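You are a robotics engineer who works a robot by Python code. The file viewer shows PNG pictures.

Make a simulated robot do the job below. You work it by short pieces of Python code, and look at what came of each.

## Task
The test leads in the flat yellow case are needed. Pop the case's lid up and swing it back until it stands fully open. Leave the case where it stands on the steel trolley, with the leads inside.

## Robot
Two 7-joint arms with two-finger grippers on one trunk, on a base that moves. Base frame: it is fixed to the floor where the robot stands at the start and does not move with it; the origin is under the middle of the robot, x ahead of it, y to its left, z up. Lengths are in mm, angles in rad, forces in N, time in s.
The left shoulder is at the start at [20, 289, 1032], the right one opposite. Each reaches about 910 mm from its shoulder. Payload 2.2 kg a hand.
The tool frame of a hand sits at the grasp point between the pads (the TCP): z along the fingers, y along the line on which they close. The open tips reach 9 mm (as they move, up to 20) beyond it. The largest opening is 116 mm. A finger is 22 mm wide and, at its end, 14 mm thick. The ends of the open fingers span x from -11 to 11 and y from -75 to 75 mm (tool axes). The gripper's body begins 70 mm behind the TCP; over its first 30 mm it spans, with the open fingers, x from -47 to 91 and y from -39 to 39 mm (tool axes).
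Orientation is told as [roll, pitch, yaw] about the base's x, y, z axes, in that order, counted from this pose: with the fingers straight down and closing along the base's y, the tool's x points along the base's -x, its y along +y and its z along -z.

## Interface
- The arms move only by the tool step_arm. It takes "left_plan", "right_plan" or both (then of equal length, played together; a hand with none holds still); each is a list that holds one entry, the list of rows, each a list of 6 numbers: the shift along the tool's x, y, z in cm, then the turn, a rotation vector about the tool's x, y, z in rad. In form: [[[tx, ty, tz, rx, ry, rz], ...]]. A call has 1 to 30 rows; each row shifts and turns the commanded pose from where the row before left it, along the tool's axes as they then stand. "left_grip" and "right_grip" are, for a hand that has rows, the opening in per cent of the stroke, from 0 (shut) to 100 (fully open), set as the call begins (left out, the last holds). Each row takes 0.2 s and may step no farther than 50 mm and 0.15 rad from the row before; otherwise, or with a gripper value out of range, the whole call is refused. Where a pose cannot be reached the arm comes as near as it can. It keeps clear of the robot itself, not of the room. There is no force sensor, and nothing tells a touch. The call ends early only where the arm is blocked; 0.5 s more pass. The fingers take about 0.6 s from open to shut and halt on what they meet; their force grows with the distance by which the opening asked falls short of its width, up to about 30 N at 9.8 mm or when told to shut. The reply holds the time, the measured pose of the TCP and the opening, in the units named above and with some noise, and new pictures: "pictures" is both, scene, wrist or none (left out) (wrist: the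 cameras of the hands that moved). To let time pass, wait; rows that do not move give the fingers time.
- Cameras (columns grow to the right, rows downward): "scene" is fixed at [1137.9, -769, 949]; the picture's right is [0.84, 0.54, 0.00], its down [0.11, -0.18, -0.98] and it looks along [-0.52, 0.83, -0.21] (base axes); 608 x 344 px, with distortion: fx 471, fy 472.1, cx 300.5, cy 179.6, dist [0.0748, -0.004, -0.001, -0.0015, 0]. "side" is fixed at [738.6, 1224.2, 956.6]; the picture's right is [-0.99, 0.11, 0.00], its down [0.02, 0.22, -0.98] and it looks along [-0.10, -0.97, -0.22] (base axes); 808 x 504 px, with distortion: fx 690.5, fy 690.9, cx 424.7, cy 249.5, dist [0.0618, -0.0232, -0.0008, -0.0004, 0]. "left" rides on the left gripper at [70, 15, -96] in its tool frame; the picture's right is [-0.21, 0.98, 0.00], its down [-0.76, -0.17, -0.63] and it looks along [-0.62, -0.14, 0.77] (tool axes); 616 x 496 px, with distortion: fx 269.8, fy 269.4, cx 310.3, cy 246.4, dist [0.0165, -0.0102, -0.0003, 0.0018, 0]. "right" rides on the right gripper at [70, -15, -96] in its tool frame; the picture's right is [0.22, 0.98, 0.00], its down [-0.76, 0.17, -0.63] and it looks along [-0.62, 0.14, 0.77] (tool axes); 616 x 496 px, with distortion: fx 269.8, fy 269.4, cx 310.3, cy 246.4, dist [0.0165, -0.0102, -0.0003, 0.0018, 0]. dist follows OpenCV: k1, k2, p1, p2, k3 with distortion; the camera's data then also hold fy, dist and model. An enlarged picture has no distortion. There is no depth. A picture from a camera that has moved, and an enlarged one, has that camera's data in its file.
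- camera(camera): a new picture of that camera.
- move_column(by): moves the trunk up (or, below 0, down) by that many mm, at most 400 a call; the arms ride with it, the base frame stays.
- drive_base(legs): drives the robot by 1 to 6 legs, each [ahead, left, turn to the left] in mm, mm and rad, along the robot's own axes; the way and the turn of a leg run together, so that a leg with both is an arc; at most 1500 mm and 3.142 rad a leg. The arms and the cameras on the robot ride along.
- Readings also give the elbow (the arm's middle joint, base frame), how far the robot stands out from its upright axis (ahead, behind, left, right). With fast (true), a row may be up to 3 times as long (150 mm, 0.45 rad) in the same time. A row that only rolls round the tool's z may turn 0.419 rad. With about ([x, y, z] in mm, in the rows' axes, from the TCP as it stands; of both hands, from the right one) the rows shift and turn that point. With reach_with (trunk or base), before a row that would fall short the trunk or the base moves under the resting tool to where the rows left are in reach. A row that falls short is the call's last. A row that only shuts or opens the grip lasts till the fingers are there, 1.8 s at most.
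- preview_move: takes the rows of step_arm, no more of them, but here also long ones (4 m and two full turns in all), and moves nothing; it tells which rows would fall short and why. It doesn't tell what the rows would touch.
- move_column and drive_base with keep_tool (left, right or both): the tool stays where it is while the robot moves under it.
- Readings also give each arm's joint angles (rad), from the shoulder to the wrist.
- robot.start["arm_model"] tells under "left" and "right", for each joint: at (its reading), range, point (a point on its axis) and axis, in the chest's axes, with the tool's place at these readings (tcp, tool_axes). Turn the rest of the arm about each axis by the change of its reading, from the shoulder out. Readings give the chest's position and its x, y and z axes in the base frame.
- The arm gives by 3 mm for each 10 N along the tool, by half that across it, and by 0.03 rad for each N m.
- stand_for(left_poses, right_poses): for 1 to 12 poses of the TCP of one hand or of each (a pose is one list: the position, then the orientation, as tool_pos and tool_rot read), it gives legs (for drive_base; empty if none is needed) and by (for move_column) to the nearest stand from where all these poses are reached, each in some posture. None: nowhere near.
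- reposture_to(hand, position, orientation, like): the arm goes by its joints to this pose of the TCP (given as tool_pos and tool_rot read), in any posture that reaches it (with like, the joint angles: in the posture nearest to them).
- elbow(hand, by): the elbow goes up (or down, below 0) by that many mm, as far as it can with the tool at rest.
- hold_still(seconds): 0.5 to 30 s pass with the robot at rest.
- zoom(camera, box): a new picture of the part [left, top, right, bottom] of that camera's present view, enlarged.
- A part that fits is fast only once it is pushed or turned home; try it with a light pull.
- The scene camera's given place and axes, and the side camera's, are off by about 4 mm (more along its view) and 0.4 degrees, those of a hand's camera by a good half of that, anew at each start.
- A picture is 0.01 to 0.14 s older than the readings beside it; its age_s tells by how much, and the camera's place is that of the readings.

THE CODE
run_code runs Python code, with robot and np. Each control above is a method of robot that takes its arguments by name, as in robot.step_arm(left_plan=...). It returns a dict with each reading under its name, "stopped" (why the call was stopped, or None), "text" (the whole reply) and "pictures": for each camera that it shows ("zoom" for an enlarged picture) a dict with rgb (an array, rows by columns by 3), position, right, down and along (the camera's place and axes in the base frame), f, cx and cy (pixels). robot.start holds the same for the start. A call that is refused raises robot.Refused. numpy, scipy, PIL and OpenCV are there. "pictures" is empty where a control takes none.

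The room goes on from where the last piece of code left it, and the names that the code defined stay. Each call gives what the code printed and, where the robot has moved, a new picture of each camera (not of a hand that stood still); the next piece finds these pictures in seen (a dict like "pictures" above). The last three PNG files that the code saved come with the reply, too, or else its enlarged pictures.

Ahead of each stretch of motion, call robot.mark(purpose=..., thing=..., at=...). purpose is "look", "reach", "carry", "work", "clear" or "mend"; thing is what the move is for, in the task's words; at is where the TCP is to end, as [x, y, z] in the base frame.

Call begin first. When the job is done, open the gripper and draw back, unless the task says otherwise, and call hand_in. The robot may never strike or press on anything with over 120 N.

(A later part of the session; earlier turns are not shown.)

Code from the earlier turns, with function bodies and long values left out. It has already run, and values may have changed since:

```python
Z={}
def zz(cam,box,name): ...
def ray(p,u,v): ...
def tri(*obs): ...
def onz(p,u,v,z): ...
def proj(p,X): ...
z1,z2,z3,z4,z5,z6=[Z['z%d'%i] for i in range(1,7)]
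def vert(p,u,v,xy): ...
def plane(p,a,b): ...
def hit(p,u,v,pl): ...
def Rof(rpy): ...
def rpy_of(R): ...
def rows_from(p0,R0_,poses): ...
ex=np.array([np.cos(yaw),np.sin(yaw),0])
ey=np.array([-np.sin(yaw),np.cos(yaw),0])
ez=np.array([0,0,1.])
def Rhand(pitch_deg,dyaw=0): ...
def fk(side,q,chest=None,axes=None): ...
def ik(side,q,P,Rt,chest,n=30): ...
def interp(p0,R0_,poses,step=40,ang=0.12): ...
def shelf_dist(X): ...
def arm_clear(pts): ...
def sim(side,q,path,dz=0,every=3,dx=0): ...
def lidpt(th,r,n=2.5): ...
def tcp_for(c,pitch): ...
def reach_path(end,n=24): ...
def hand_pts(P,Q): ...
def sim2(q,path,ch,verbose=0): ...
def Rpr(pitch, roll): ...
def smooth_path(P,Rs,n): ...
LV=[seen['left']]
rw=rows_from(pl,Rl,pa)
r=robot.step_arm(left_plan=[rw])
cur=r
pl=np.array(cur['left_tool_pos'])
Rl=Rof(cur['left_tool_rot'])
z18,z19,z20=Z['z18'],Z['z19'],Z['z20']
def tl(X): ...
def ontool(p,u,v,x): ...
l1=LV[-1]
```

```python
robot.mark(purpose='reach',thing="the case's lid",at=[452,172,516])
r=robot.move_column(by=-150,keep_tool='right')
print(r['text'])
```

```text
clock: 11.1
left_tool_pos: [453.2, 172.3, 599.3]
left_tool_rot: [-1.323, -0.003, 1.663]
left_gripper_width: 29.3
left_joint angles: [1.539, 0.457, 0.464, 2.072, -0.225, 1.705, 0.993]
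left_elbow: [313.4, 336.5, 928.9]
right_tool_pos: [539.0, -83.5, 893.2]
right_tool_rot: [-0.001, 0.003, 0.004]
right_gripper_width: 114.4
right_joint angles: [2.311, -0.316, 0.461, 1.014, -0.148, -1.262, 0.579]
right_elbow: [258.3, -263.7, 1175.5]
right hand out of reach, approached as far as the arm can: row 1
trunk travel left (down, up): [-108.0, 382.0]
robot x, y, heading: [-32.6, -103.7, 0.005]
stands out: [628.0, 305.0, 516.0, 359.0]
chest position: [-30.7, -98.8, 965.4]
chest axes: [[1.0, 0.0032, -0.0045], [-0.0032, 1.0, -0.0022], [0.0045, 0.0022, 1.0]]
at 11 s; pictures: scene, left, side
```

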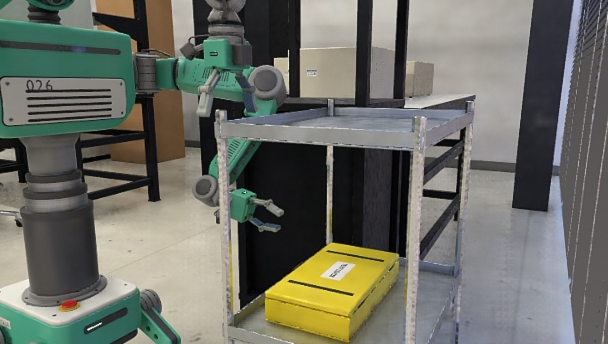

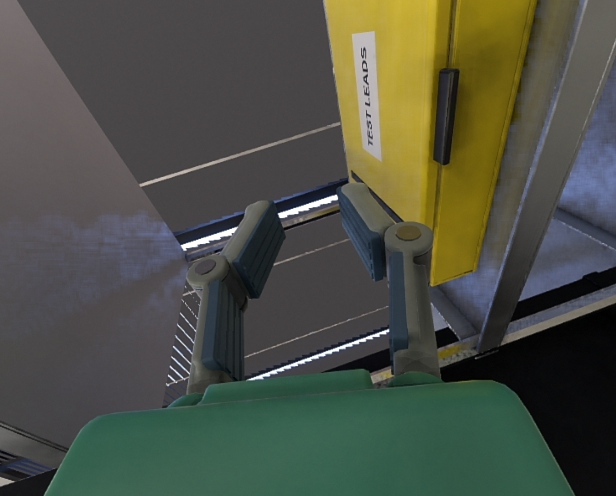

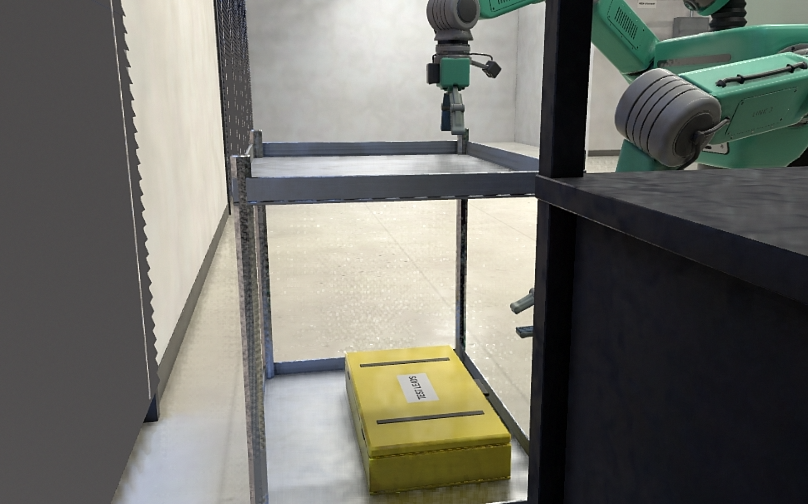

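```python
cur=r
LV.append(seen['left'])
pl=np.array(cur['left_tool_pos']);Rl=Rof(cur['left_tool_rot']);ql=cur['left_joint angles'];ch0=np.array(cur['chest position'])
H=np.array([732.,199,477]);E0=np.array([482.,190,0])
np.set_printoptions(precision=2)
def arc(ths,rs,ps):
    return [tcp_for(lidpt(th,rr),pp) for th,rr,pp in zip(ths,rs,ps)]
ths=np.arange(0,121,10)
for dz in (0,-45,-85):
  for pend,rend in ((-5,170),(-15,176)):
    rs=np.interp(ths,[0,10,70,120],[200,200,193,rend]);ps=np.interp(ths,[0,10,75,120],[18,18,pend,pend])
    s=arc(ths,rs,ps)
    print(dz,pend,rend)
    q,m=sim2(ql,interp(pl+[0,0,dz],Rl,s[:1])+s[:7],ch0+[0,0,dz]);sim2(q,s[7:],ch0+[0,0,dz],1)
```

```text
0 -5 170
0 [650. 191. 673.] e0.000 q 1.59 0.39 0.53 1.52 -0.27 1.40 1.07 elb [328. 310. 947.] wr [443. 172. 661.] clr 81 hand 126
1 [683. 194. 676.] e0.000 q 1.56 0.35 0.54 1.38 -0.28 1.33 1.10 elb [331. 299. 937.] wr [477. 175. 658.] clr 67 hand 125
2 [715. 197. 674.] e0.000 q 1.53 0.32 0.55 1.22 -0.27 1.23 1.13 elb [334. 285. 924.] wr [509. 178. 656.] clr 56 hand 127
3 [746. 200. 666.] e0.000 q 1.46 0.27 0.56 1.03 -0.28 1.12 1.17 elb [335. 268. 902.] wr [540. 181. 648.] clr 52 hand 135
4 [775. 203. 654.] e0.000 q 1.37 0.20 0.57 0.78 -0.29 0.99 1.22 elb [332. 244. 868.] wr [569. 184. 636.] clr 61 hand 148
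5 [800. 205. 636.] e0.000 q 1.17 0.07 0.56 0.29 -0.33 0.75 1.34 elb [310. 198. 800.] wr [594. 186. 618.] clr 104 hand 165
0 -15 176
0 [648. 191. 670.] e0.000 q 1.50 0.35 0.52 1.41 -0.36 1.54 1.12 elb [330. 297. 916.] wr [446. 172. 625.] clr 88 hand 141
1 [680. 194. 674.] e0.000 q 1.47 0.31 0.54 1.25 -0.36 1.48 1.16 elb [331. 284. 903.] wr [481. 176. 620.] clr 79 hand 140
2 [713. 197. 673.] e0.000 q 1.43 0.27 0.55 1.08 -0.36 1.37 1.20 elb [332. 270. 889.] wr [514. 179. 619.] clr 72 hand 141
3 [745. 200. 666.] e0.000 q 1.35 0.21 0.55 0.86 -0.35 1.24 1.25 elb [329. 250. 863.] wr [545. 182. 613.] clr 75 hand 148
4 [774. 203. 655.] e0.000 q 1.22 0.12 0.55 0.49 -0.37 1.06 1.33 elb [316. 216. 815.] wr [575. 184. 601.] clr 101 hand 160
5 [801. 205. 638.] e5.125 q 2.97 -0.40 2.57 0.03 2.86 2.01 -3.00 elb [  16.   30. 1294.] wr [  87.  -92. 1601.] clr 643 hand 176
-45 -5 170
0 [650. 191. 673.] e0.000 q 1.70 0.42 0.53 1.62 -0.25 1.39 1.03 elb [324. 323. 939.] wr [443. 172. 661.] clr 84 hand 126
1 [683. 194. 676.] e0.000 q 1.67 0.39 0.55 1.48 -0.26 1.32 1.06 elb [328. 312. 929.] wr [477. 175. 658.] clr 69 hand 125
2 [715. 197. 674.] e0.000 q 1.63 0.36 0.56 1.34 -0.25 1.23 1.08 elb [332. 299. 917.] wr [509. 178. 656.] clr 58 hand 127
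3 [746. 200. 666.] e0.000 q 1.58 0.31 0.57 1.16 -0.25 1.13 1.12 elb [336. 283. 897.] wr [540. 181. 648.] clr 52 hand 135
4 [775. 203. 654.] e0.000 q 1.50 0.25 0.57 0.96 -0.26 1.02 1.16 elb [338. 263. 869.] wr [569. 184. 636.] clr 57 hand 148
5 [800. 205. 636.] e0.000 q 1.38 0.18 0.58 0.68 -0.28 0.89 1.22 elb [334. 237. 828.] wr [594. 186. 618.] clr 77 hand 165
-45 -15 176
0 [648. 191. 670.] e0.000 q 1.62 0.39 0.53 1.53 -0.34 1.54 1.08 elb [328. 311. 910.] wr [446. 172. 625.] clr 89 hand 141
1 [680. 194. 674.] e0.000 q 1.58 0.35 0.54 1.38 -0.35 1.48 1.12 elb [332. 298. 897.] wr [481. 176. 620.] clr 79 hand 140
2 [713. 197. 673.] e0.000 q 1.54 0.32 0.55 1.22 -0.34 1.38 1.15 elb [335. 285. 885.] wr [514. 179. 619.] clr 71 hand 141
3 [745. 200. 666.] e0.000 q 1.48 0.27 0.56 1.03 -0.34 1.27 1.19 elb [336. 268. 863.] wr [545. 182. 613.] clr 71 hand 148
4 [774. 203. 655.] e0.000 q 1.39 0.20 0.56 0.78 -0.35 1.14 1.25 elb [334. 244. 829.] wr [575. 184. 601.] clr 85 hand 160
5 [801. 205. 638.] e0.000 q 1.16 0.06 0.55 0.23 -0.38 0.88 1.39 elb [308. 192. 753.] wr [601. 187. 584.] clr 138 hand 176
-85 -5 170
0 [650. 191. 673.] e0.000 q 1.79 0.45 0.54 1.70 -0.22 1.37 0.99 elb [316. 333. 930.] wr [443. 172. 661.] clr 88 hand 126
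1 [683. 194. 676.] e0.000 q 1.76 0.42 0.55 1.57 -0.23 1.31 1.02 elb [322. 322. 920.] wr [477. 175. 658.] clr 74 hand 125
2 [715. 197. 674.] e0.000 q 1.73 0.39 0.56 1.42 -0.23 1.21 1.04 elb [328. 310. 908.] wr [509. 178. 656.] clr 62 hand 127
3 [746. 200. 666.] e0.000 q 1.67 0.34 0.57 1.26 -0.23 1.12 1.07 elb [334. 295. 890.] wr [540. 181. 648.] clr 56 hand 135
4 [775. 203. 654.] e0.000 q 1.60 0.29 0.58 1.07 -0.24 1.03 1.11 elb [338. 277. 864.] wr [569. 184. 635.] clr 58 hand 148
5 [800. 205. 636.] e0.000 q 1.50 0.23 0.59 0.85 -0.25 0.92 1.16 elb [340. 255. 830.] wr [594. 186. 618.] clr 74 hand 165
-85 -15 176
0 [648. 191. 670.] e0.000 q 1.71 0.42 0.53 1.62 -0.32 1.52 1.04 elb [324. 322. 902.] wr [446. 172. 625.] clr 92 hand 141
1 [680. 194. 674.] e0.000 q 1.67 0.38 0.54 1.47 -0.34 1.47 1.08 elb [329. 310. 890.] wr [481. 176. 620.] clr 82 hand 140
2 [713. 197. 673.] e0.000 q 1.64 0.35 0.55 1.33 -0.33 1.37 1.11 elb [333. 297. 879.] wr [514. 179. 619.] clr 73 hand 141
3 [745. 200. 666.] e0.000 q 1.58 0.30 0.56 1.15 -0.33 1.27 1.15 elb [337. 281. 859.] wr [545. 182. 613.] clr 72 hand 148
4 [774. 203. 655.] e0.000 q 1.50 0.25 0.57 0.93 -0.33 1.16 1.20 elb [339. 261. 830.] wr [575. 184. 601.] clr 82 hand 160
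5 [801. 205. 638.] e0.000 q 1.38 0.17 0.57 0.64 -0.35 1.02 1.27 elb [334. 232. 786.] wr [601. 187. 584.] clr 110 hand 176
at 11 s; pictures: none, as the robot has not moved
```

```python
zz('left',[395,55,505,175],'z21')
zz('left',[400,0,616,360],'z22')
```

```text
z21 (500, 616, 3) {'position': array([362.3,  93.3, 607.6]), 'right': array([-0.26,  0.19, -0.95]), 'down': array([-0.64,  0.7 ,  0.32]), 'along': array([ 0.72,  0.69, -0.06]), 'f': 1131.4, 'cx': -271.8, 'cy': 797.3, 'age_s': 0.11}
z22 (500, 616, 3) {'position': array([362.3,  93.3, 607.6]), 'right': array([-0.26,  0.19, -0.95]), 'down': array([-0.64,  0.7 ,  0.32]), 'along': array([ 0.72,  0.69, -0.06]), 'f': 373.5, 'cx': 171.5, 'cy': 343.6, 'age_s': 0.11}
at 11 s; pictures: z21.png, z22.png
```

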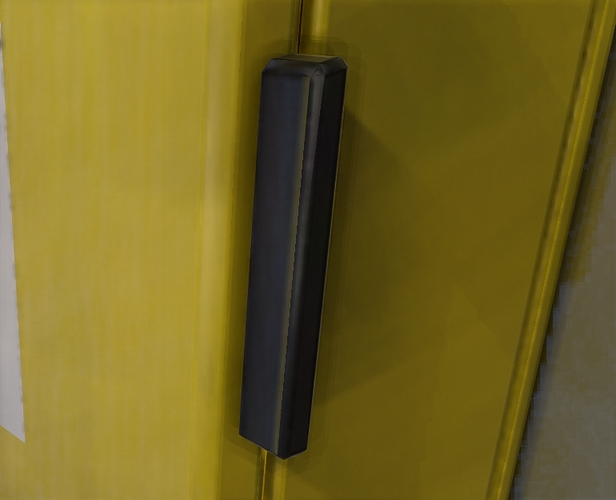

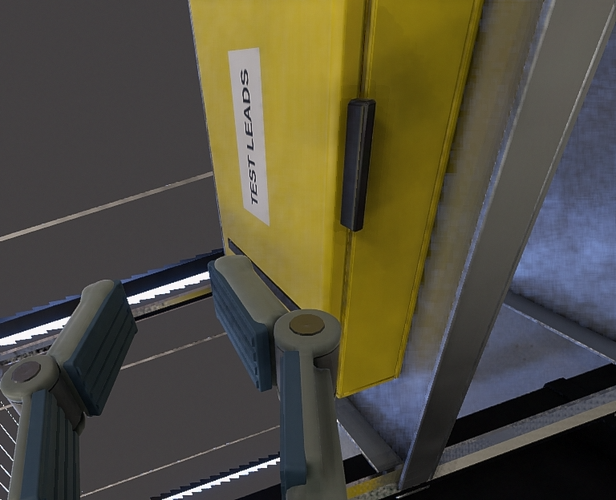

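```python
np.set_printoptions(precision=1)
z21,z22=Z['z21'],Z['z22']
print('top tip R',tri((z20,345,113),(z21,306,77)))
print('top tip L',tri((z20,262,424),(z21,276,454)))
print('root R',tri((z20,291,114),(z21,262,73)))
print('root L',tri((z20,221,411),(z21,240,435)))
print('bottom tip R',tri((z20,373,106),(z21,347,68)))
print('bottom tip L',tri((z20,286,419),(z21,307,448)))
for z in (484,485,486): print(z,[onz(z21,u,v,z) for u,v in ((306,77),(276,454),(262,73),(240,435))])
pl_face=(np.array([521.,178.6,480]),ex)
print('bottom edge',hit(z21,347,68,pl_face),hit(z21,307,448,pl_face),'top of face',hit(z21,325,75,pl_face),hit(z21,289,457,pl_face))
# rim top (outer edge)
pr_=plane(z22,(546,0),(401,480))
l0=LV[0]
print('rim top',hit(l0,300,77,pr_),hit(l0,400,104,pr_),hit(z4,346,0,pr_),hit(z4,712,500,pr_))
for z in (450,453,456): print(z,onz(z22,546,0,z),onz(z22,500,150,z),onz(z22,401,480,z))
```

```text
top tip R (array([520.9, 148. , 489.3]), array([0.5, 0.5]))
top tip L (array([517.4, 205.4, 487.4]), array([0.7, 0.7]))
root R (array([533.7, 149.7, 487.5]), array([0.3, 0.3]))
root L (array([529.1, 207. , 486.5]), array([0.4, 0.4]))
bottom tip R (array([522.1, 148.7, 482. ]), array([0.4, 0.4]))
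bottom tip L (array([516.6, 205.7, 482. ]), array([0.6, 0.6]))
484 [array([528.2, 149.9, 484. ]), array([522.1, 208. , 484. ]), array([538.7, 151. , 484. ]), array([532.9, 209.1, 484. ])]
485 [array([526.9, 149.5, 485. ]), array([520.8, 207.1, 485. ]), array([537.3, 150.6, 485. ]), array([531.5, 208.2, 485. ])]
486 [array([525.5, 149. , 486. ]), array([519.5, 206.2, 486. ]), array([535.9, 150.1, 486. ]), array([530.1, 207.2, 486. ])]
bottom edge [523.8 148.9 480.8] [518.4 206.2 480.8] top of face [523.8 148.9 484.3] [518.4 206.8 484.2]
rim top [464.1  81.6 485.9] [455.6 218.8 480.3] [509.6 -34.  444.3] [481.1 256.5 445. ]
450 [489.9 122.1 450. ] [485.9 167.2 450. ] [462.  413.1 450. ]
453 [487.5 121.5 453. ] [483.5 165.8 453. ] [460.1 407.  453. ]
456 [485. 121. 456.] [481.1 164.4 456. ] [458.2 400.9 456. ]
at 11 s; pictures: none, as the robot has not moved
```

```python
np.set_printoptions(precision=2)
def swivel(q,ch,by):
    q=np.array(q,float);P,Q,pts,_=fk('left',q,ch);z0=pts[3][2]
    for _ in range(400):
        p,R,pts,axs=fk('left',q,ch)
        if pts[3][2]<=z0+by:break
        J=np.vstack([np.cross(axs,p-pts).T/300,axs.T]);n=np.linalg.svd(J)[2][-1]
        if fk('left',q+0.01*n,ch)[2][3][2]>pts[3][2]: n=-n
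        q,_=ik('left',q+0.01*n,P,Q,ch)
    return q
H=np.array([731.5,198,477.5])
rs=np.interp(ths,[0,10,70,120],[201,201,193,172]);ps=np.interp(ths,[0,10,75,100,120],[18,18,-15,-15,-5])
s=arc(ths,rs,ps)
for by in (0,-40,-70):
    q=swivel(ql,ch0,by);print(by,q,fk('left',q,ch0)[2][3])
    q,m=sim2(q,interp(pl,Rl,s[:1])+s[:7],ch0);print(m);sim2(q,s[7:],ch0,1)
```

```text
0 [ 1.54  0.46  0.46  2.07 -0.23  1.71  0.99] [316.21 336.2  927.88]
[ 328.02    1.92    1.6   -98.98 -144.71    0.  ]
0 [647. 190. 670.] e0.000 q 1.51 0.35 0.52 1.41 -0.35 1.54 1.12 elb [330. 297. 917.] wr [446. 171. 626.] clr 88 hand 141
1 [680. 193. 674.] e0.000 q 1.47 0.31 0.54 1.25 -0.36 1.48 1.16 elb [331. 283. 903.] wr [480. 175. 620.] clr 79 hand 141
2 [713. 196. 672.] e0.000 q 1.42 0.27 0.55 1.08 -0.35 1.37 1.20 elb [332. 269. 888.] wr [513. 178. 618.] clr 73 hand 143
3 [744. 199. 665.] e0.000 q 1.35 0.21 0.55 0.85 -0.35 1.24 1.25 elb [329. 249. 862.] wr [544. 181. 611.] clr 77 hand 150
4 [774. 202. 654.] e0.000 q 1.31 0.17 0.56 0.67 -0.33 1.04 1.27 elb [327. 233. 846.] wr [570. 183. 618.] clr 78 hand 154
5 [800. 204. 639.] e0.000 q 1.19 0.08 0.56 0.32 -0.32 0.77 1.33 elb [312. 200. 805.] wr [594. 185. 621.] clr 99 hand 163
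-40 [ 1.39  0.65  0.71  2.07 -0.38  1.63  0.75] [275.94 393.71 887.48]
[ 381.4     1.92    1.53 -118.96 -144.71    0.  ]
0 [647. 190. 670.] e0.000 q 1.39 0.49 0.79 1.41 -0.55 1.46 0.95 elb [307. 338. 884.] wr [446. 171. 626.] clr 108 hand 141
1 [680. 193. 674.] e0.000 q 1.36 0.43 0.81 1.25 -0.57 1.40 1.01 elb [313. 320. 874.] wr [480. 175. 620.] clr 98 hand 141
2 [713. 196. 672.] e0.000 q 1.33 0.37 0.82 1.08 -0.56 1.30 1.06 elb [317. 300. 864.] wr [513. 178. 618.] clr 91 hand 143
3 [744. 199. 665.] e0.000 q 1.28 0.30 0.82 0.85 -0.56 1.19 1.14 elb [318. 272. 844.] wr [544. 181. 611.] clr 92 hand 150
4 [774. 202. 654.] e0.000 q 1.25 0.23 0.83 0.67 -0.53 1.01 1.17 elb [319. 250. 833.] wr [570. 183. 618.] clr 90 hand 154
5 [800. 204. 639.] e0.000 q 1.16 0.11 0.82 0.32 -0.54 0.75 1.27 elb [310. 205. 801.] wr [594. 185. 621.] clr 105 hand 163
-70 [ 1.24  0.76  0.9   2.07 -0.47  1.56  0.6 ] [244.12 420.91 857.61]
[ 407.3     1.92    1.47 -138.34 -144.71    0.  ]
0 [647. 190. 670.] e0.000 q 1.28 0.56 0.99 1.41 -0.68 1.39 0.85 elb [289. 359. 859.] wr [446. 171. 626.] clr 126 hand 141
1 [680. 193. 674.] e0.000 q 1.27 0.50 1.00 1.25 -0.70 1.33 0.92 elb [297. 338. 851.] wr [480. 175. 620.] clr 116 hand 141
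2 [713. 196. 672.] e0.000 q 1.25 0.43 1.01 1.08 -0.69 1.24 0.98 elb [304. 316. 844.] wr [513. 178. 618.] clr 107 hand 143
3 [744. 199. 665.] e0.000 q 1.22 0.34 1.01 0.85 -0.70 1.14 1.07 elb [309. 285. 829.] wr [544. 181. 611.] clr 105 hand 150
4 [774. 202. 654.] e0.000 q 1.20 0.27 1.02 0.67 -0.67 0.97 1.11 elb [312. 259. 822.] wr [570. 183. 618.] clr 100 hand 154
5 [800. 204. 639.] e0.000 q 1.14 0.13 1.00 0.32 -0.69 0.73 1.24 elb [308. 208. 798.] wr [594. 185. 621.] clr 110 hand 163
at 11 s; pictures: none, as the robot has not moved
```

```python
tabtip=np.array([520.,177.5,480.5])
def now(r): return np.array(r['left_tool_pos']),Rof(r['left_tool_rot'])
cpre=tabtip-14*ex-5*ez
Ppre,Rp=tcp_for(cpre,18)
robot.mark(purpose='reach',thing="the tab of the case's lid",at=[float(v) for v in Ppre.round()])
r=robot.elbow(hand='left',by=-45)
print(r['text'])
pl,Rl=now(r)
if r['stopped'] is None and r['left_elbow'][1]<440:
    pa=smooth_path([pl,[470,173.5,530],Ppre],[Rl,Rhand(17),Rp],7)
    for P,Q in pa: print(P,P+Q@np.array([0,44,-25]),P+Q@np.array([0,28,16]))
    r=robot.step_arm(left_plan=[rows_from(pl,Rl,pa)])
    print(r['text'],Ppre)
```

```text
clock: 12.2
left_tool_pos: [453.4, 172.3, 599.1]
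left_tool_rot: [-1.322, -0.003, 1.665]
left_gripper_width: 29.3
left_joint angles: [1.372, 0.682, 0.745, 2.086, -0.389, 1.618, 0.71]
left_elbow: [269.9, 400.2, 878.6]
right_tool_pos: [539.0, -83.4, 893.1]
right_tool_rot: [-0.001, 0.003, 0.004]
right_gripper_width: 114.4
right_joint angles: [2.316, -0.314, 0.463, 1.007, -0.147, -1.274, 0.579]
right_elbow: [256.0, -264.0, 1169.8]
trunk travel left (down, up): [-108.0, 382.0]
robot x, y, heading: [-32.6, -103.6, 0.005]
stands out: [628.0, 305.0, 585.0, 359.0]
chest position: [-30.8, -99.4, 960.1]
chest axes: [[1.0, 0.0031, -0.0043], [-0.0032, 1.0, -0.0024], [0.0043, 0.0024, 1.0]]
[455.09 172.44 585.53] [419.8 169.2 549.4] [463.34 173.29 554.37]
[457.52 172.63 569.65] [421.83 169.34 533.93] [465.42 173.41 538.39]
[461.34 172.91 552.68] [425.23 169.57 517.39] [468.87 173.63 521.33]
[467.24 173.31 535.87] [430.74 169.93 500.97] [474.43 173.99 504.44]
[475.53 173.87 520.32] [438.73 170.45 485.75] [482.44 174.51 488.83]
[484.97 174.49 506.67] [447.93 171.05 472.36] [491.67 175.11 475.14]
[493.63 175.05 495.33] [456.42 171.6  461.21] [500.17 175.66 463.75]
clock: 14.1
left_tool_pos: [494.1, 174.8, 495.8]
left_tool_rot: [-1.262, 0.0, 1.664]
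left_gripper_width: 29.3
left_joint angles: [1.218, 0.55, 0.757, 1.71, -0.37, 1.426, 0.855]
left_elbow: [277.1, 358.3, 829.0]
right_tool_pos: [538.9, -83.4, 892.9]
right_tool_rot: [-0.001, 0.003, 0.004]
right_gripper_width: 114.4
right_joint angles: [2.316, -0.316, 0.463, 1.007, -0.148, -1.274, 0.579]
right_elbow: [256.0, -264.0, 1169.8]
left joints allow a turn about the tool's z of: [3.84, -3.142]
trunk travel left (down, up): [-108.0, 382.0]
robot x, y, heading: [-32.6, -103.6, 0.005]
stands out: [628.0, 305.0, 546.0, 359.0]
chest position: [-30.7, -99.5, 960.1]
chest axes: [[1.0, 0.0032, -0.0044], [-0.0033, 1.0, -0.0023], [0.0044, 0.0024, 1.0]] [493.63 175.05 495.33]
at 14 s; pictures: scene, left, side
```

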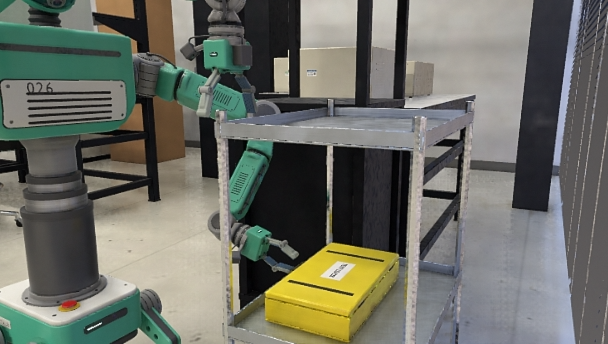

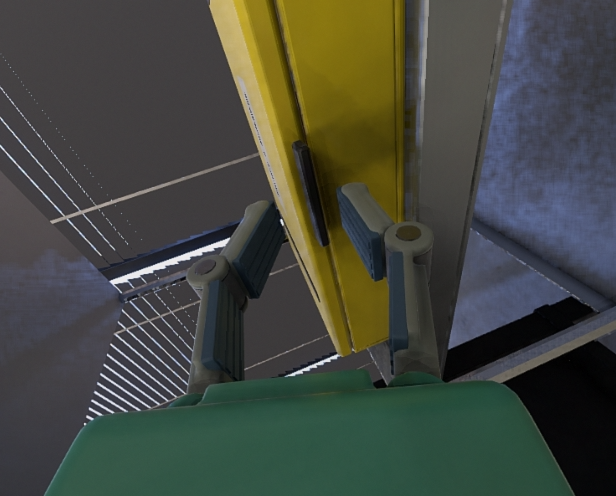

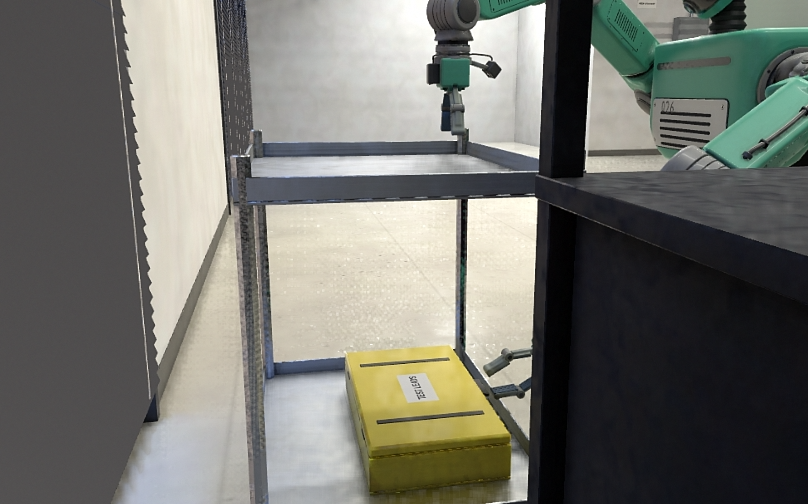

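```python
cur=r
LV.append(seen['left'])
zz('left',[255,125,405,275],'z23')
zz('side',[465,340,545,415],'z24')
zz('scene',[235,230,320,295],'z25')
```

```text
z23 (500, 616, 3) {'position': array([403.8,  95.5, 511.3]), 'right': array([-0.32,  0.19, -0.93]), 'down': array([-0.62,  0.7 ,  0.35]), 'along': array([ 0.72,  0.69, -0.11]), 'f': 901.1, 'cx': 242.7, 'cy': 404.6, 'age_s': 0.119}
z24 (507, 808, 3) {'position': array([ 738.6, 1224.2,  956.6]), 'right': array([-0.99,  0.11,  0.  ]), 'down': array([ 0.02,  0.22, -0.98]), 'along': array([-0.1 , -0.97, -0.22]), 'f': 4683.4, 'cx': -139.4, 'cy': -612.2, 'age_s': 0.095}
z25 (346, 608, 3) {'position': array([1137.9, -769. ,  949. ]), 'right': array([0.84, 0.54, 0.  ]), 'down': array([ 0.11, -0.18, -0.98]), 'along': array([-0.52,  0.83, -0.21]), 'f': 2521.8, 'cx': 426.5, 'cy': -268.8, 'age_s': 0.101}
at 14 s; pictures: z23.png, z24.png, z25.png
```

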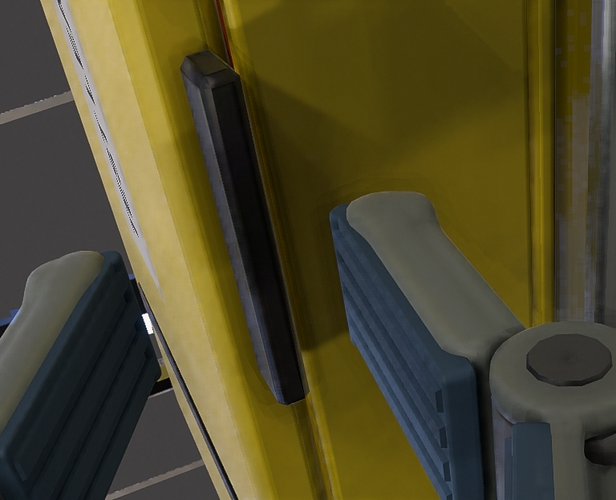

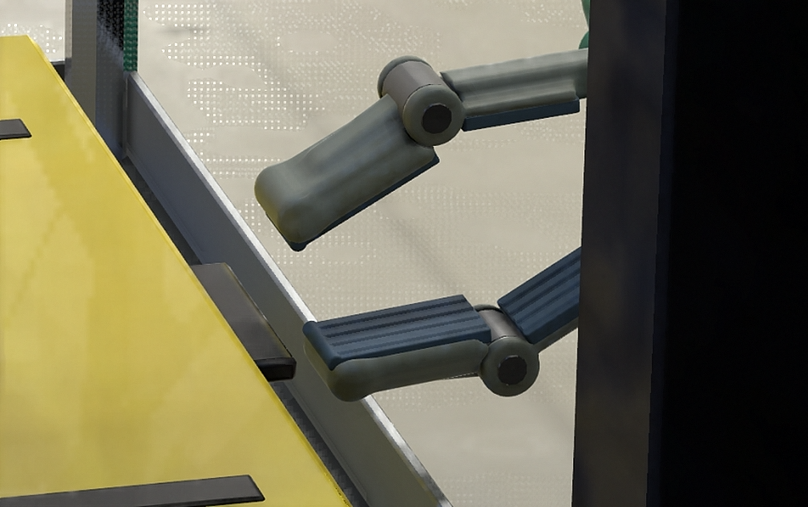

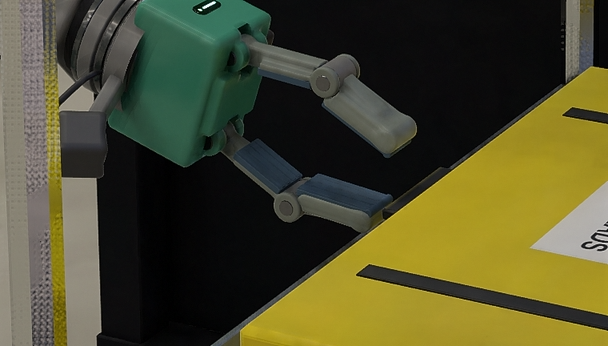

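```python
np.set_printoptions(precision=1)
z23,z24,z25=Z['z23'],Z['z24'],Z['z25']
pl,Rl=now(cur)
print('wrist: tab bottom tip R',tri((z23,241,79),(z21,347,68),(z20,373,106)),'L',tri((z23,304,399),(z21,307,448),(z20,286,419)))
print('wrist: tab root top R',tri((z23,181,67),(z21,262,73),(z20,291,114)))
print('wrist: pad tip', hit(z23,331,210,(pl+10*Rl[:,0],Rl[:,0])),hit(z23,350,335,(pl-10*Rl[:,0],Rl[:,0])))
print('fixed: pad tip',tri((z24,304,323),(z25,376,211)),tri((z24,331,361),(z25,393,197)))
print('fixed: tab top tip R',tri((z24,226,264),(z25,383,210)),'L',tri((z24,294,359),(z25,440,167)))
print('fixed: tab L bottom',vert(z24,294,379,(525,208.5)))
print('fixed: knuckle bottom',hit(z24,511,397,(pl-13*Rl[:,0],Rl[:,0])),'bulb',hit(z24,350,401,(pl-9*Rl[:,0],Rl[:,0])))
pr_=plane(z23,(606,0),(592,320))
l3=LV[-1]
pr_=plane(l3,(430,20),(418,210))
print('rim top',hit(z22,546,0,pr_),hit(z22,500,150,pr_),hit(z22,401,480,pr_))
```

```text
wrist: tab bottom tip R (array([521.3, 148.8, 482.6]), array([0.7, 0.8, 0.2])) L (array([514. , 204.1, 484.5]), array([0.6, 1. , 0.5]))
wrist: tab root top R (array([532.7, 149.6, 488.3]), array([0.5, 0.6, 0.2]))
wrist: pad tip [508.3 166.1 476.6] [504.1 185.8 477.8]
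fixed: pad tip (array([514.4, 167. , 475.8]), array([0.4, 0.4])) (array([511.4, 186.9, 475. ]), array([0.9, 0.9]))
fixed: tab top tip R (array([530.3, 150. , 485.4]), array([1.2, 1.2])) L (array([524.9, 208.2, 485.9]), array([1., 1.]))
fixed: tab L bottom [525.6 208.4 480.2]
fixed: knuckle bottom [466.7 185.3 461.9] bulb [506.7 185.  462.7]
rim top [495.2 123.3 443.4] [489.1 169.1 445.9] [455.  390.9 460.9]
at 14 s; pictures: none, as the robot has not moved
```

```python
c0=cpre+23*ex+1.0*ez
print('r',np.linalg.norm((c0-H)-ey*((c0-H)@ey)),(c0-H)@ey)
H=H+ey*((c0-H)@ey)
r0=-(c0-H)@ex
ins=[tcp_for(cpre+d*ex+h*ez,18) for d,h in ((9,0.4),(18,0.8),(23,1.0))]
lift=[tcp_for(lidpt(th,r0,3.0),18) for th in (0,1.2,2.6,4.2,5.8,7)]
for P,Q in ins+lift: print(P)
robot.mark(purpose='work',thing="pop the case's lid up",at=[float(v) for v in lift[-1][0].round()])
r=robot.step_arm(left_plan=[rows_from(Ppre,Rp,ins+lift)])
print(r['text'])
zz('side',[330,320,545,504],'z26')
```

```text
r 203.49182782465772 -0.8759770678361402
[502.6 175.9 495.7]
[511.6 176.7 496.1]
[516.5 177.2 496.3]
[516.5 177.2 500.3]
[516.6 177.2 504.6]
[516.9 177.2 509.6]
[517.3 177.2 515.2]
[517.9 177.3 520.9]
[518.4 177.4 525.1]
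clock: 16.3
left_tool_pos: [518.1, 177.9, 524.3]
left_tool_rot: [-1.26, -0.001, 1.664]
left_gripper_width: 29.5
left_joint angles: [1.279, 0.581, 0.785, 1.737, -0.339, 1.374, 0.808]
left_elbow: [281.4, 369.3, 853.4]
right_tool_pos: [539.0, -83.4, 892.6]
right_tool_rot: [-0.001, 0.004, 0.004]
right_gripper_width: 114.4
right_joint angles: [2.314, -0.316, 0.461, 1.012, -0.148, -1.269, 0.579]
right_elbow: [255.7, -266.0, 1173.5]
left joints allow a turn about the tool's z of: [4.887, -3.316]
trunk travel left (down, up): [-108.0, 382.0]
robot x, y, heading: [-32.6, -103.6, 0.005]
stands out: [628.0, 305.0, 556.0, 359.0]
chest position: [-29.6, -98.8, 963.3]
chest axes: [[1.0, 0.0033, -0.0046], [-0.0033, 1.0, -0.0025], [0.0046, 0.0025, 1.0]]
z26 (507, 808, 3) {'position': array([ 738.6, 1224.2,  956.6]), 'right': array([-1. ,  0.1,  0. ]), 'down': array([ 0. ,  0.2, -1. ]), 'along': array([-0.1, -1. , -0.2]), 'f': 1918.8, 'cx': 368.5, 'cy': -195.4, 'age_s': 0.098}
at 16 s; pictures: scene, left, side, z26.png
```

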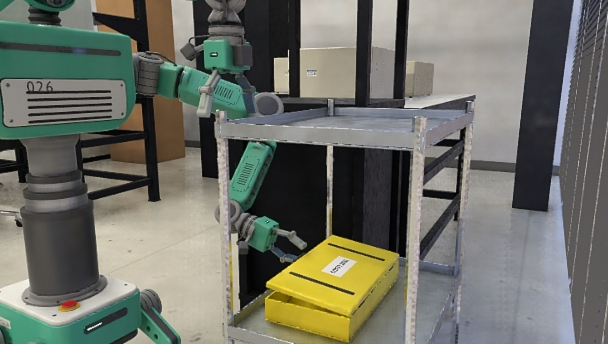

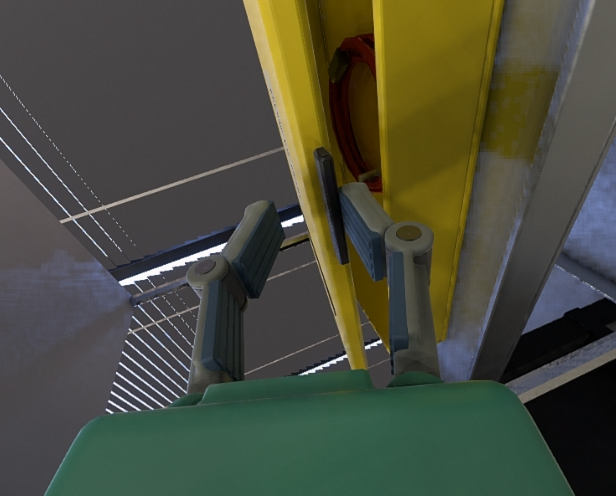

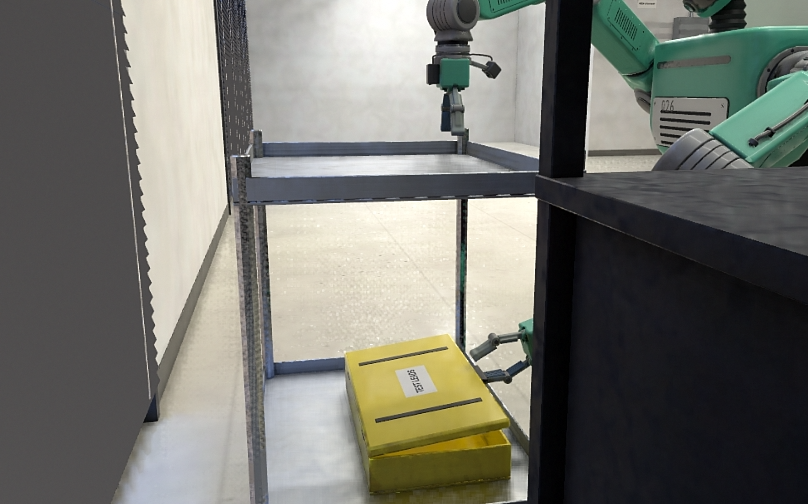

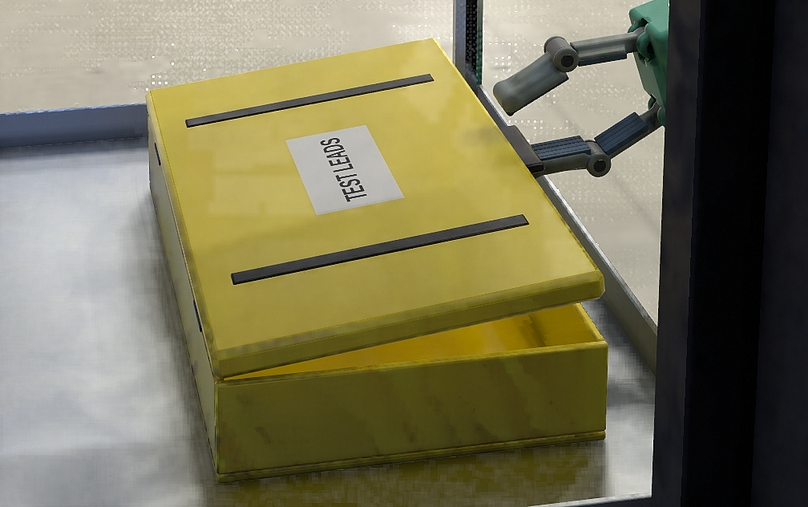

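```python
cur=r
Pc,Rc=lift[-1]
def lid_pose(th,rr,pitch):
    P,Q=tcp_for(lidpt(th,rr,3.0),pitch)
    a=np.radians(th);n=ex*np.sin(a)+ez*np.cos(a)
    tipd=(Q@np.array([0,15,18.]))@n
    bulb=(Q@np.array([0,21.5,13.5]))@n+6.5
    return P-n*max(0,bulb-tipd),Q
def sched(th):
    return lid_pose(th,np.interp(th,[7,25,50,75,100,120],[203.5,201,199,194,186,176]),np.interp(th,[7,20,45,75,100,120],[18,14,-1,-15,-15,-6]))
tt=7+np.cumsum([3,5,7,8,8,8,8,8,7,6,5,4,3,3,3])
pa=[sched(t) for t in tt]
np.set_printoptions(precision=2)
print(sim2(cur['left_joint angles'],pa,np.array(cur['chest position']),2)[1])
rw=rows_from(Pc,Rc,pa);a=np.array(rw);print(np.linalg.norm(a[:,:3],axis=1).max()*10,np.linalg.norm(a[:,3:],axis=1).max())
pv=robot.preview_move(left_plan=[rw])['text'];print(pv)
if 'every row' in pv:
    robot.mark(purpose='work',thing="swing the case's lid back",at=[float(v) for v in pa[-1][0].round()])
    r=robot.step_arm(left_plan=[rw])
    print(r['text'],pa[-1][0])
    zz('side',[280,230,560,504],'z27')
```

```text
0 [520. 178. 535.] e0.000 q 1.29 0.59 0.79 1.74 -0.34 1.37 0.81 elb [282. 371. 855.] wr [322. 159. 596.] clr 170 hand 236
2 [533. 179. 574.] e0.000 q 1.34 0.61 0.79 1.79 -0.36 1.41 0.79 elb [283. 379. 873.] wr [331. 160. 620.] clr 161 hand 205
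4 [559. 181. 619.] e0.000 q 1.37 0.61 0.80 1.75 -0.46 1.48 0.80 elb [287. 377. 882.] wr [353. 162. 631.] clr 149 hand 172
6 [599. 185. 653.] e0.000 q 1.39 0.58 0.82 1.63 -0.52 1.48 0.84 elb [294. 367. 886.] wr [393. 166. 634.] clr 130 hand 149
8 [643. 189. 671.] e0.000 q 1.37 0.51 0.84 1.44 -0.58 1.46 0.91 elb [303. 347. 880.] wr [441. 170. 627.] clr 112 hand 139
10 [678. 192. 677.] e0.000 q 1.35 0.46 0.85 1.28 -0.59 1.40 0.97 elb [310. 328. 872.] wr [478. 174. 623.] clr 101 hand 138
12 [700. 194. 677.] e0.000 q 1.34 0.42 0.86 1.17 -0.59 1.33 1.01 elb [314. 316. 867.] wr [500. 176. 623.] clr 94 hand 137
14 [719. 196. 675.] e0.000 q 1.32 0.39 0.86 1.07 -0.59 1.28 1.04 elb [316. 303. 860.] wr [519. 177. 622.] clr 90 hand 139
[ 379.12    1.79    1.49  -90.18 -137.05    0.  ]
26.313659382028206 0.08377580409572784
every row is in reach
clock: 19.9
left_tool_pos: [718.3, 195.6, 678.6]
left_tool_rot: [-1.837, 0.004, 1.662]
left_gripper_width: 29.0
left_joint angles: [1.353, 0.391, 0.841, 1.108, -0.571, 1.3, 1.038]
left_elbow: [315.8, 304.5, 868.7]
right_tool_pos: [538.9, -83.4, 892.9]
right_tool_rot: [-0.001, 0.003, 0.004]
right_gripper_width: 114.4
right_joint angles: [2.316, -0.316, 0.463, 1.014, -0.148, -1.267, 0.579]
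right_elbow: [256.3, -262.7, 1174.3]
left joints allow a turn about the tool's z of: [4.887, -2.094]
trunk travel left (down, up): [-108.0, 382.0]
robot x, y, heading: [-32.6, -103.7, 0.005]
stands out: [783.0, 305.0, 491.0, 359.0]
chest position: [-29.2, -99.0, 963.3]
chest axes: [[1.0, 0.0032, -0.005], [-0.0032, 1.0, -0.0022], [0.005, 0.0022, 1.0]] [718.99 195.96 675.38]
z27 (507, 808, 3) {'position': array([ 738.6, 1224.2,  956.6]), 'right': array([-0.99,  0.11,  0.  ]), 'down': array([ 0.02,  0.22, -0.98]), 'along': array([-0.1 , -0.97, -0.22]), 'f': 1285.4, 'cx': 412.6, 'cy': 36.2, 'age_s': 0.118}
at 20 s; pictures: scene, left, side, z27.png
```

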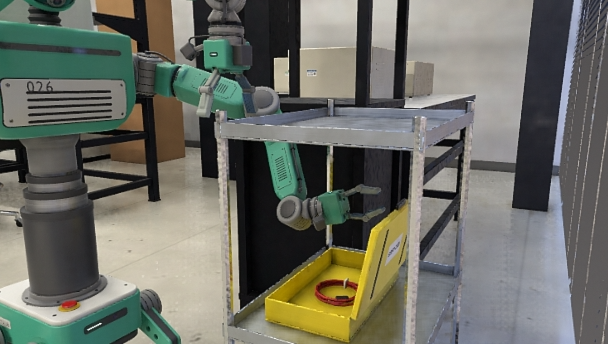

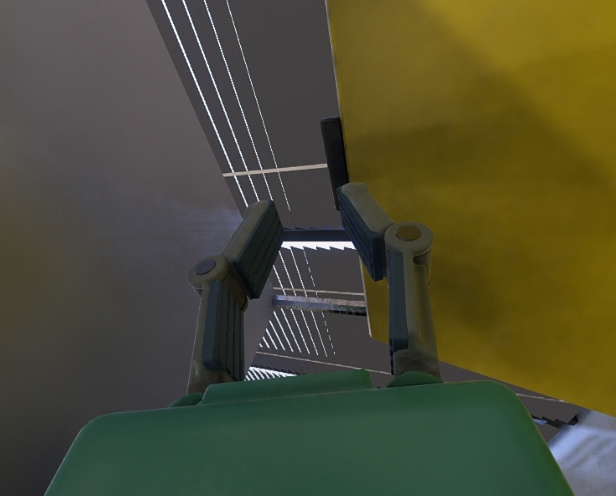

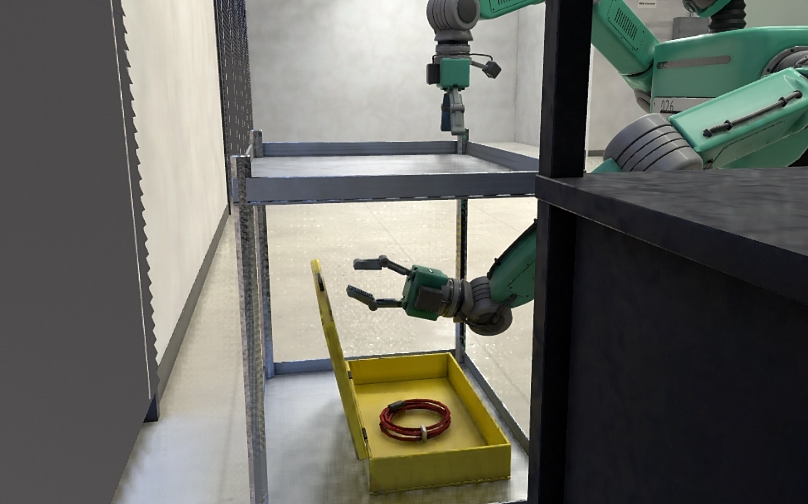

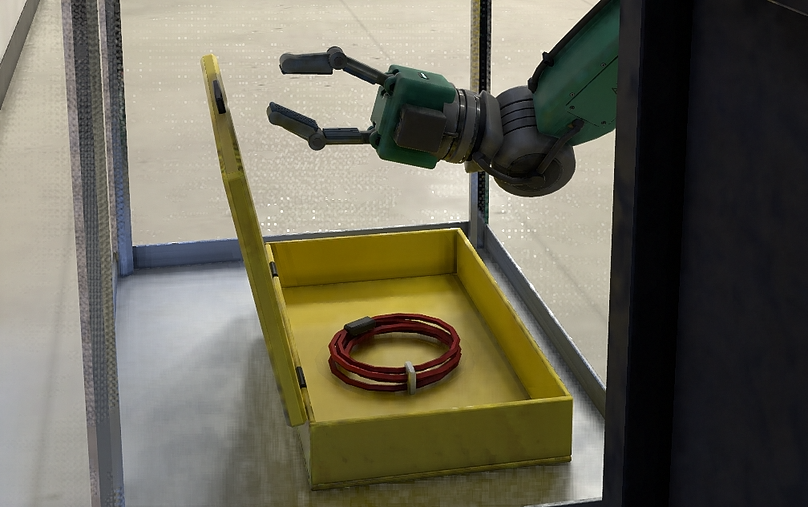

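```python
cur=r
zz('scene',[250,190,430,344],'z28')
zz('side',[280,230,560,504],'z29')
z27,z28,z29=Z['z27'],Z['z28'],Z['z29']
Hf=np.array([737.6,199.7,477.5])
def ang(X): d=X-Hf;return np.degrees(np.arctan2(d[2],-d@ex)),np.hypot(d[2],d@ex)
print(ang(hit(z27,243,173,(Hf+178*ey,ey))),ang(hit(z27,215,54,(Hf-178*ey,ey))))
def yel(p):
    a=p['rgb'].astype(int);return (a[...,0]-a[...,2]>45)&(a[...,1]-a[...,2]>40)
for v in (70,120,200,300):
    print(v,[np.nonzero(yel(p)[v,150:330])[0][:1]+150 for p in (z27,z29)])
print('base corners then/now',proj(z29,hit(z2,229,480,(np.array([0,0,423.]),ez))),proj(z29,hit(z2,638,435,(np.array([0,0,423.]),ez))))
```

```text
z28 (346, 608, 3) {'position': array([1137.9, -769. ,  949. ]), 'right': array([0.84, 0.54, 0.  ]), 'down': array([ 0.11, -0.18, -0.98]), 'along': array([-0.52,  0.83, -0.21]), 'f': 1068.9, 'cx': 214.9, 'cy': -23.7, 'age_s': 0.123}
z29 (507, 808, 3) {'position': array([ 738.6, 1224.2,  956.6]), 'right': array([-0.99,  0.11,  0.  ]), 'down': array([ 0.02,  0.22, -0.98]), 'along': array([-0.1 , -0.97, -0.22]), 'f': 1285.4, 'cx': 412.6, 'cy': 36.2, 'age_s': 0.118}
(np.float64(102.62915803693865), np.float64(197.95661551261588)) (np.float64(102.89426138334458), np.float64(197.36603768255492))
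70 [array([203]), array([204])]
120 [array([212]), array([212])]
200 [array([228]), array([228])]
300 [array([255]), array([255])]
base corners then/now [311.64 489.63] [570.55 461.14]
at 20 s; pictures: z28.png, z29.png
```

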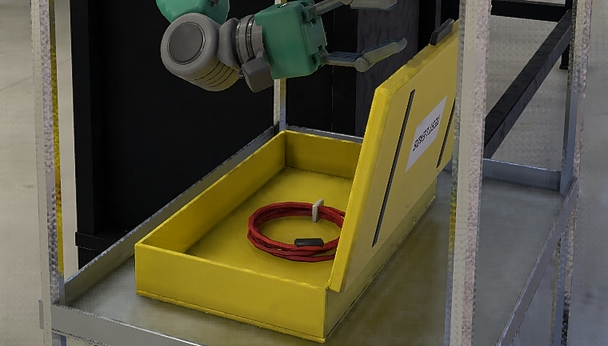

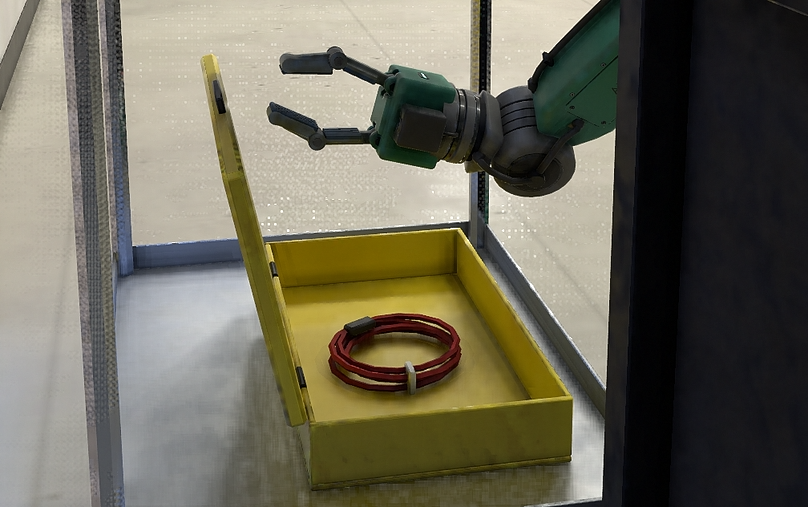

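```python
Pc,Rc=pa[-1]
endp=np.array([440,170,650.])
pb=smooth_path([Pc,[580,183,664],endp],[Rc,Rhand(-5),Rhand(8)],11)
q,m=sim2(cur['left_joint angles'],pb,np.array(cur['chest position']),2);print(m)
rw=rows_from(Pc,Rc,pb);a=np.array(rw);print(np.linalg.norm(a[:,:3],axis=1).max()*10,np.linalg.norm(a[:,3:],axis=1).max())
if m[0]<430 and m[1]<2.35 and m[2]<1.9 and m[3]<-85:
    robot.mark(purpose='clear',thing="the case's lid",at=[float(v) for v in endp])
    r=robot.step_arm(left_plan=[rw],left_grip=100)
    print(r['text'])
    zz('side',[280,230,560,504],'z30')
    print([np.nonzero(yel(Z['z30'])[v,150:330])[0][:1]+150 for v in (70,120,200,300)])
```

```text
0 [698. 194. 674.] e0.000 q 1.36 0.43 0.83 1.20 -0.56 1.33 1.00 elb [315. 317. 872.] wr [497. 175. 625.] clr 92 hand 139
2 [647. 189. 670.] e0.000 q 1.40 0.51 0.82 1.46 -0.54 1.43 0.92 elb [306. 346. 887.] wr [443. 170. 633.] clr 108 hand 138
4 [590. 184. 665.] e0.000 q 1.42 0.58 0.79 1.69 -0.52 1.52 0.83 elb [295. 370. 896.] wr [385. 165. 644.] clr 130 hand 137
6 [534. 179. 660.] e0.000 q 1.43 0.64 0.77 1.89 -0.50 1.60 0.77 elb [285. 388. 900.] wr [327. 160. 656.] clr 154 hand 138
8 [483. 174. 654.] e0.000 q 1.43 0.68 0.75 2.06 -0.48 1.67 0.72 elb [276. 401. 900.] wr [276. 155. 668.] clr 176 hand 152
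10 [440. 170. 650.] e0.000 q 1.41 0.70 0.73 2.18 -0.46 1.73 0.68 elb [270. 407. 896.] wr [235. 151. 679.] clr 192 hand 173
[ 407.46    2.18    1.73  -91.93 -136.99    0.  ]
28.80045002652535 0.043026313891578384
clock: 23.2
left_tool_pos: [438.2, 169.9, 649.6]
left_tool_rot: [-1.439, 0.001, 1.658]
left_gripper_width: 114.0
left_joint angles: [1.396, 0.709, 0.742, 2.182, -0.487, 1.742, 0.665]
left_elbow: [264.9, 407.2, 893.5]
right_tool_pos: [538.9, -83.4, 892.8]
right_tool_rot: [-0.001, 0.003, 0.004]
right_gripper_width: 114.4
right_joint angles: [2.311, -0.316, 0.461, 1.014, -0.148, -1.262, 0.579]
right_elbow: [256.2, -263.6, 1174.7]
left joints allow a turn about the tool's z of: [3.84, -2.793]
trunk travel left (down, up): [-108.0, 382.0]
robot x, y, heading: [-32.7, -103.7, 0.005]
stands out: [628.0, 305.0, 593.0, 359.0]
chest position: [-29.8, -98.2, 965.7]
chest axes: [[1.0, 0.0033, -0.0042], [-0.0033, 1.0, -0.0025], [0.0042, 0.0025, 1.0]]
z30 (507, 808, 3) {'position': array([ 738.6, 1224.2,  956.6]), 'right': array([-0.99,  0.11,  0.  ]), 'down': array([ 0.02,  0.22, -0.98]), 'along': array([-0.1 , -0.97, -0.22]), 'f': 1285.4, 'cx': 412.6, 'cy': 36.2, 'age_s': 0.104}
[array([192]), array([199]), array([213]), array([246])]
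at 23 s; pictures: scene, left, side, z30.png
```

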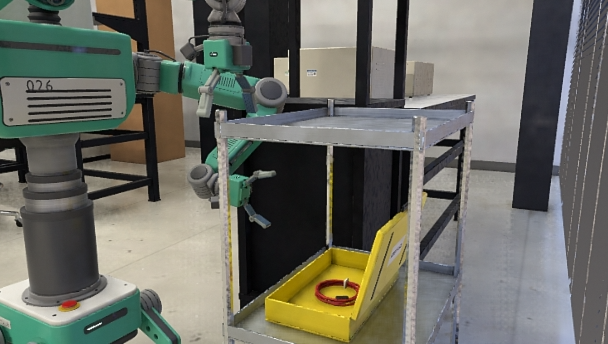

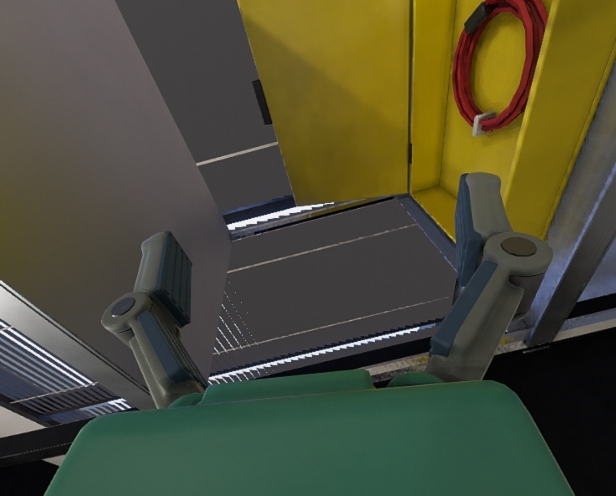

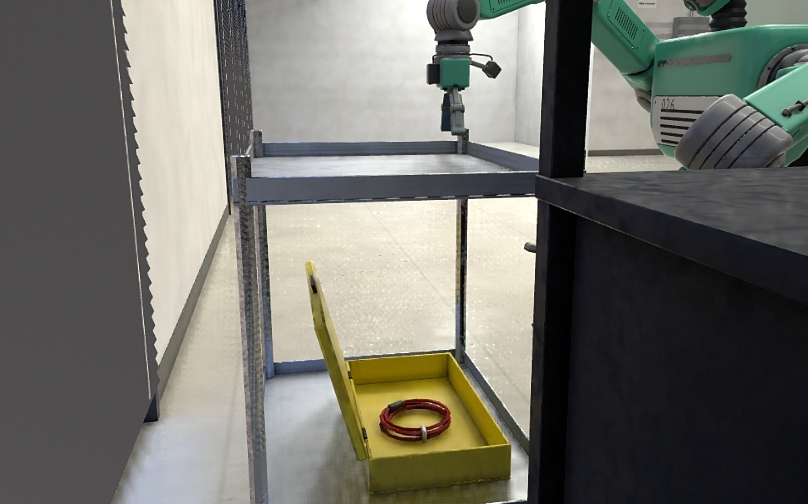

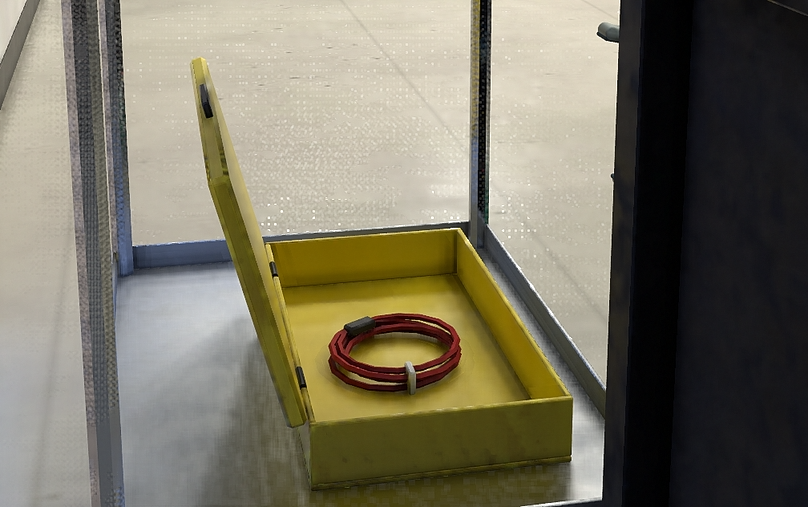

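```python
def lid_now(name):
    p=robot.zoom(camera='side',box=[280,230,560,504])['pictures']['zoom'];Z[name]=p
    m=yel(p);return [int(np.nonzero(m[v,100:330])[0][0]+100) if m[v,100:330].any() else None for v in (80,120,200,250,300)]
print(ang(hit(Z['z30'],229,176,(Hf+178*ey,ey))),ang(hit(Z['z30'],205,58,(Hf-178*ey,ey))))
print(lid_now('a'))
for i in range(2):
    r=robot.hold_still(seconds=3);print(r['clock'],lid_now('b'))
```

```text
(np.float64(105.40741042845181), np.float64(198.80982764966942)) (np.float64(105.81972465617467), np.float64(196.38642455788587))
[193, 199, 213, 230, 246]
26.2 [193, 199, 213, 230, 246]
29.2 [193, 199, 213, 230, 246]
at 29 s; pictures: scene, side, 057_zoom.png, 059_zoom.png, 061_zoom.png
```

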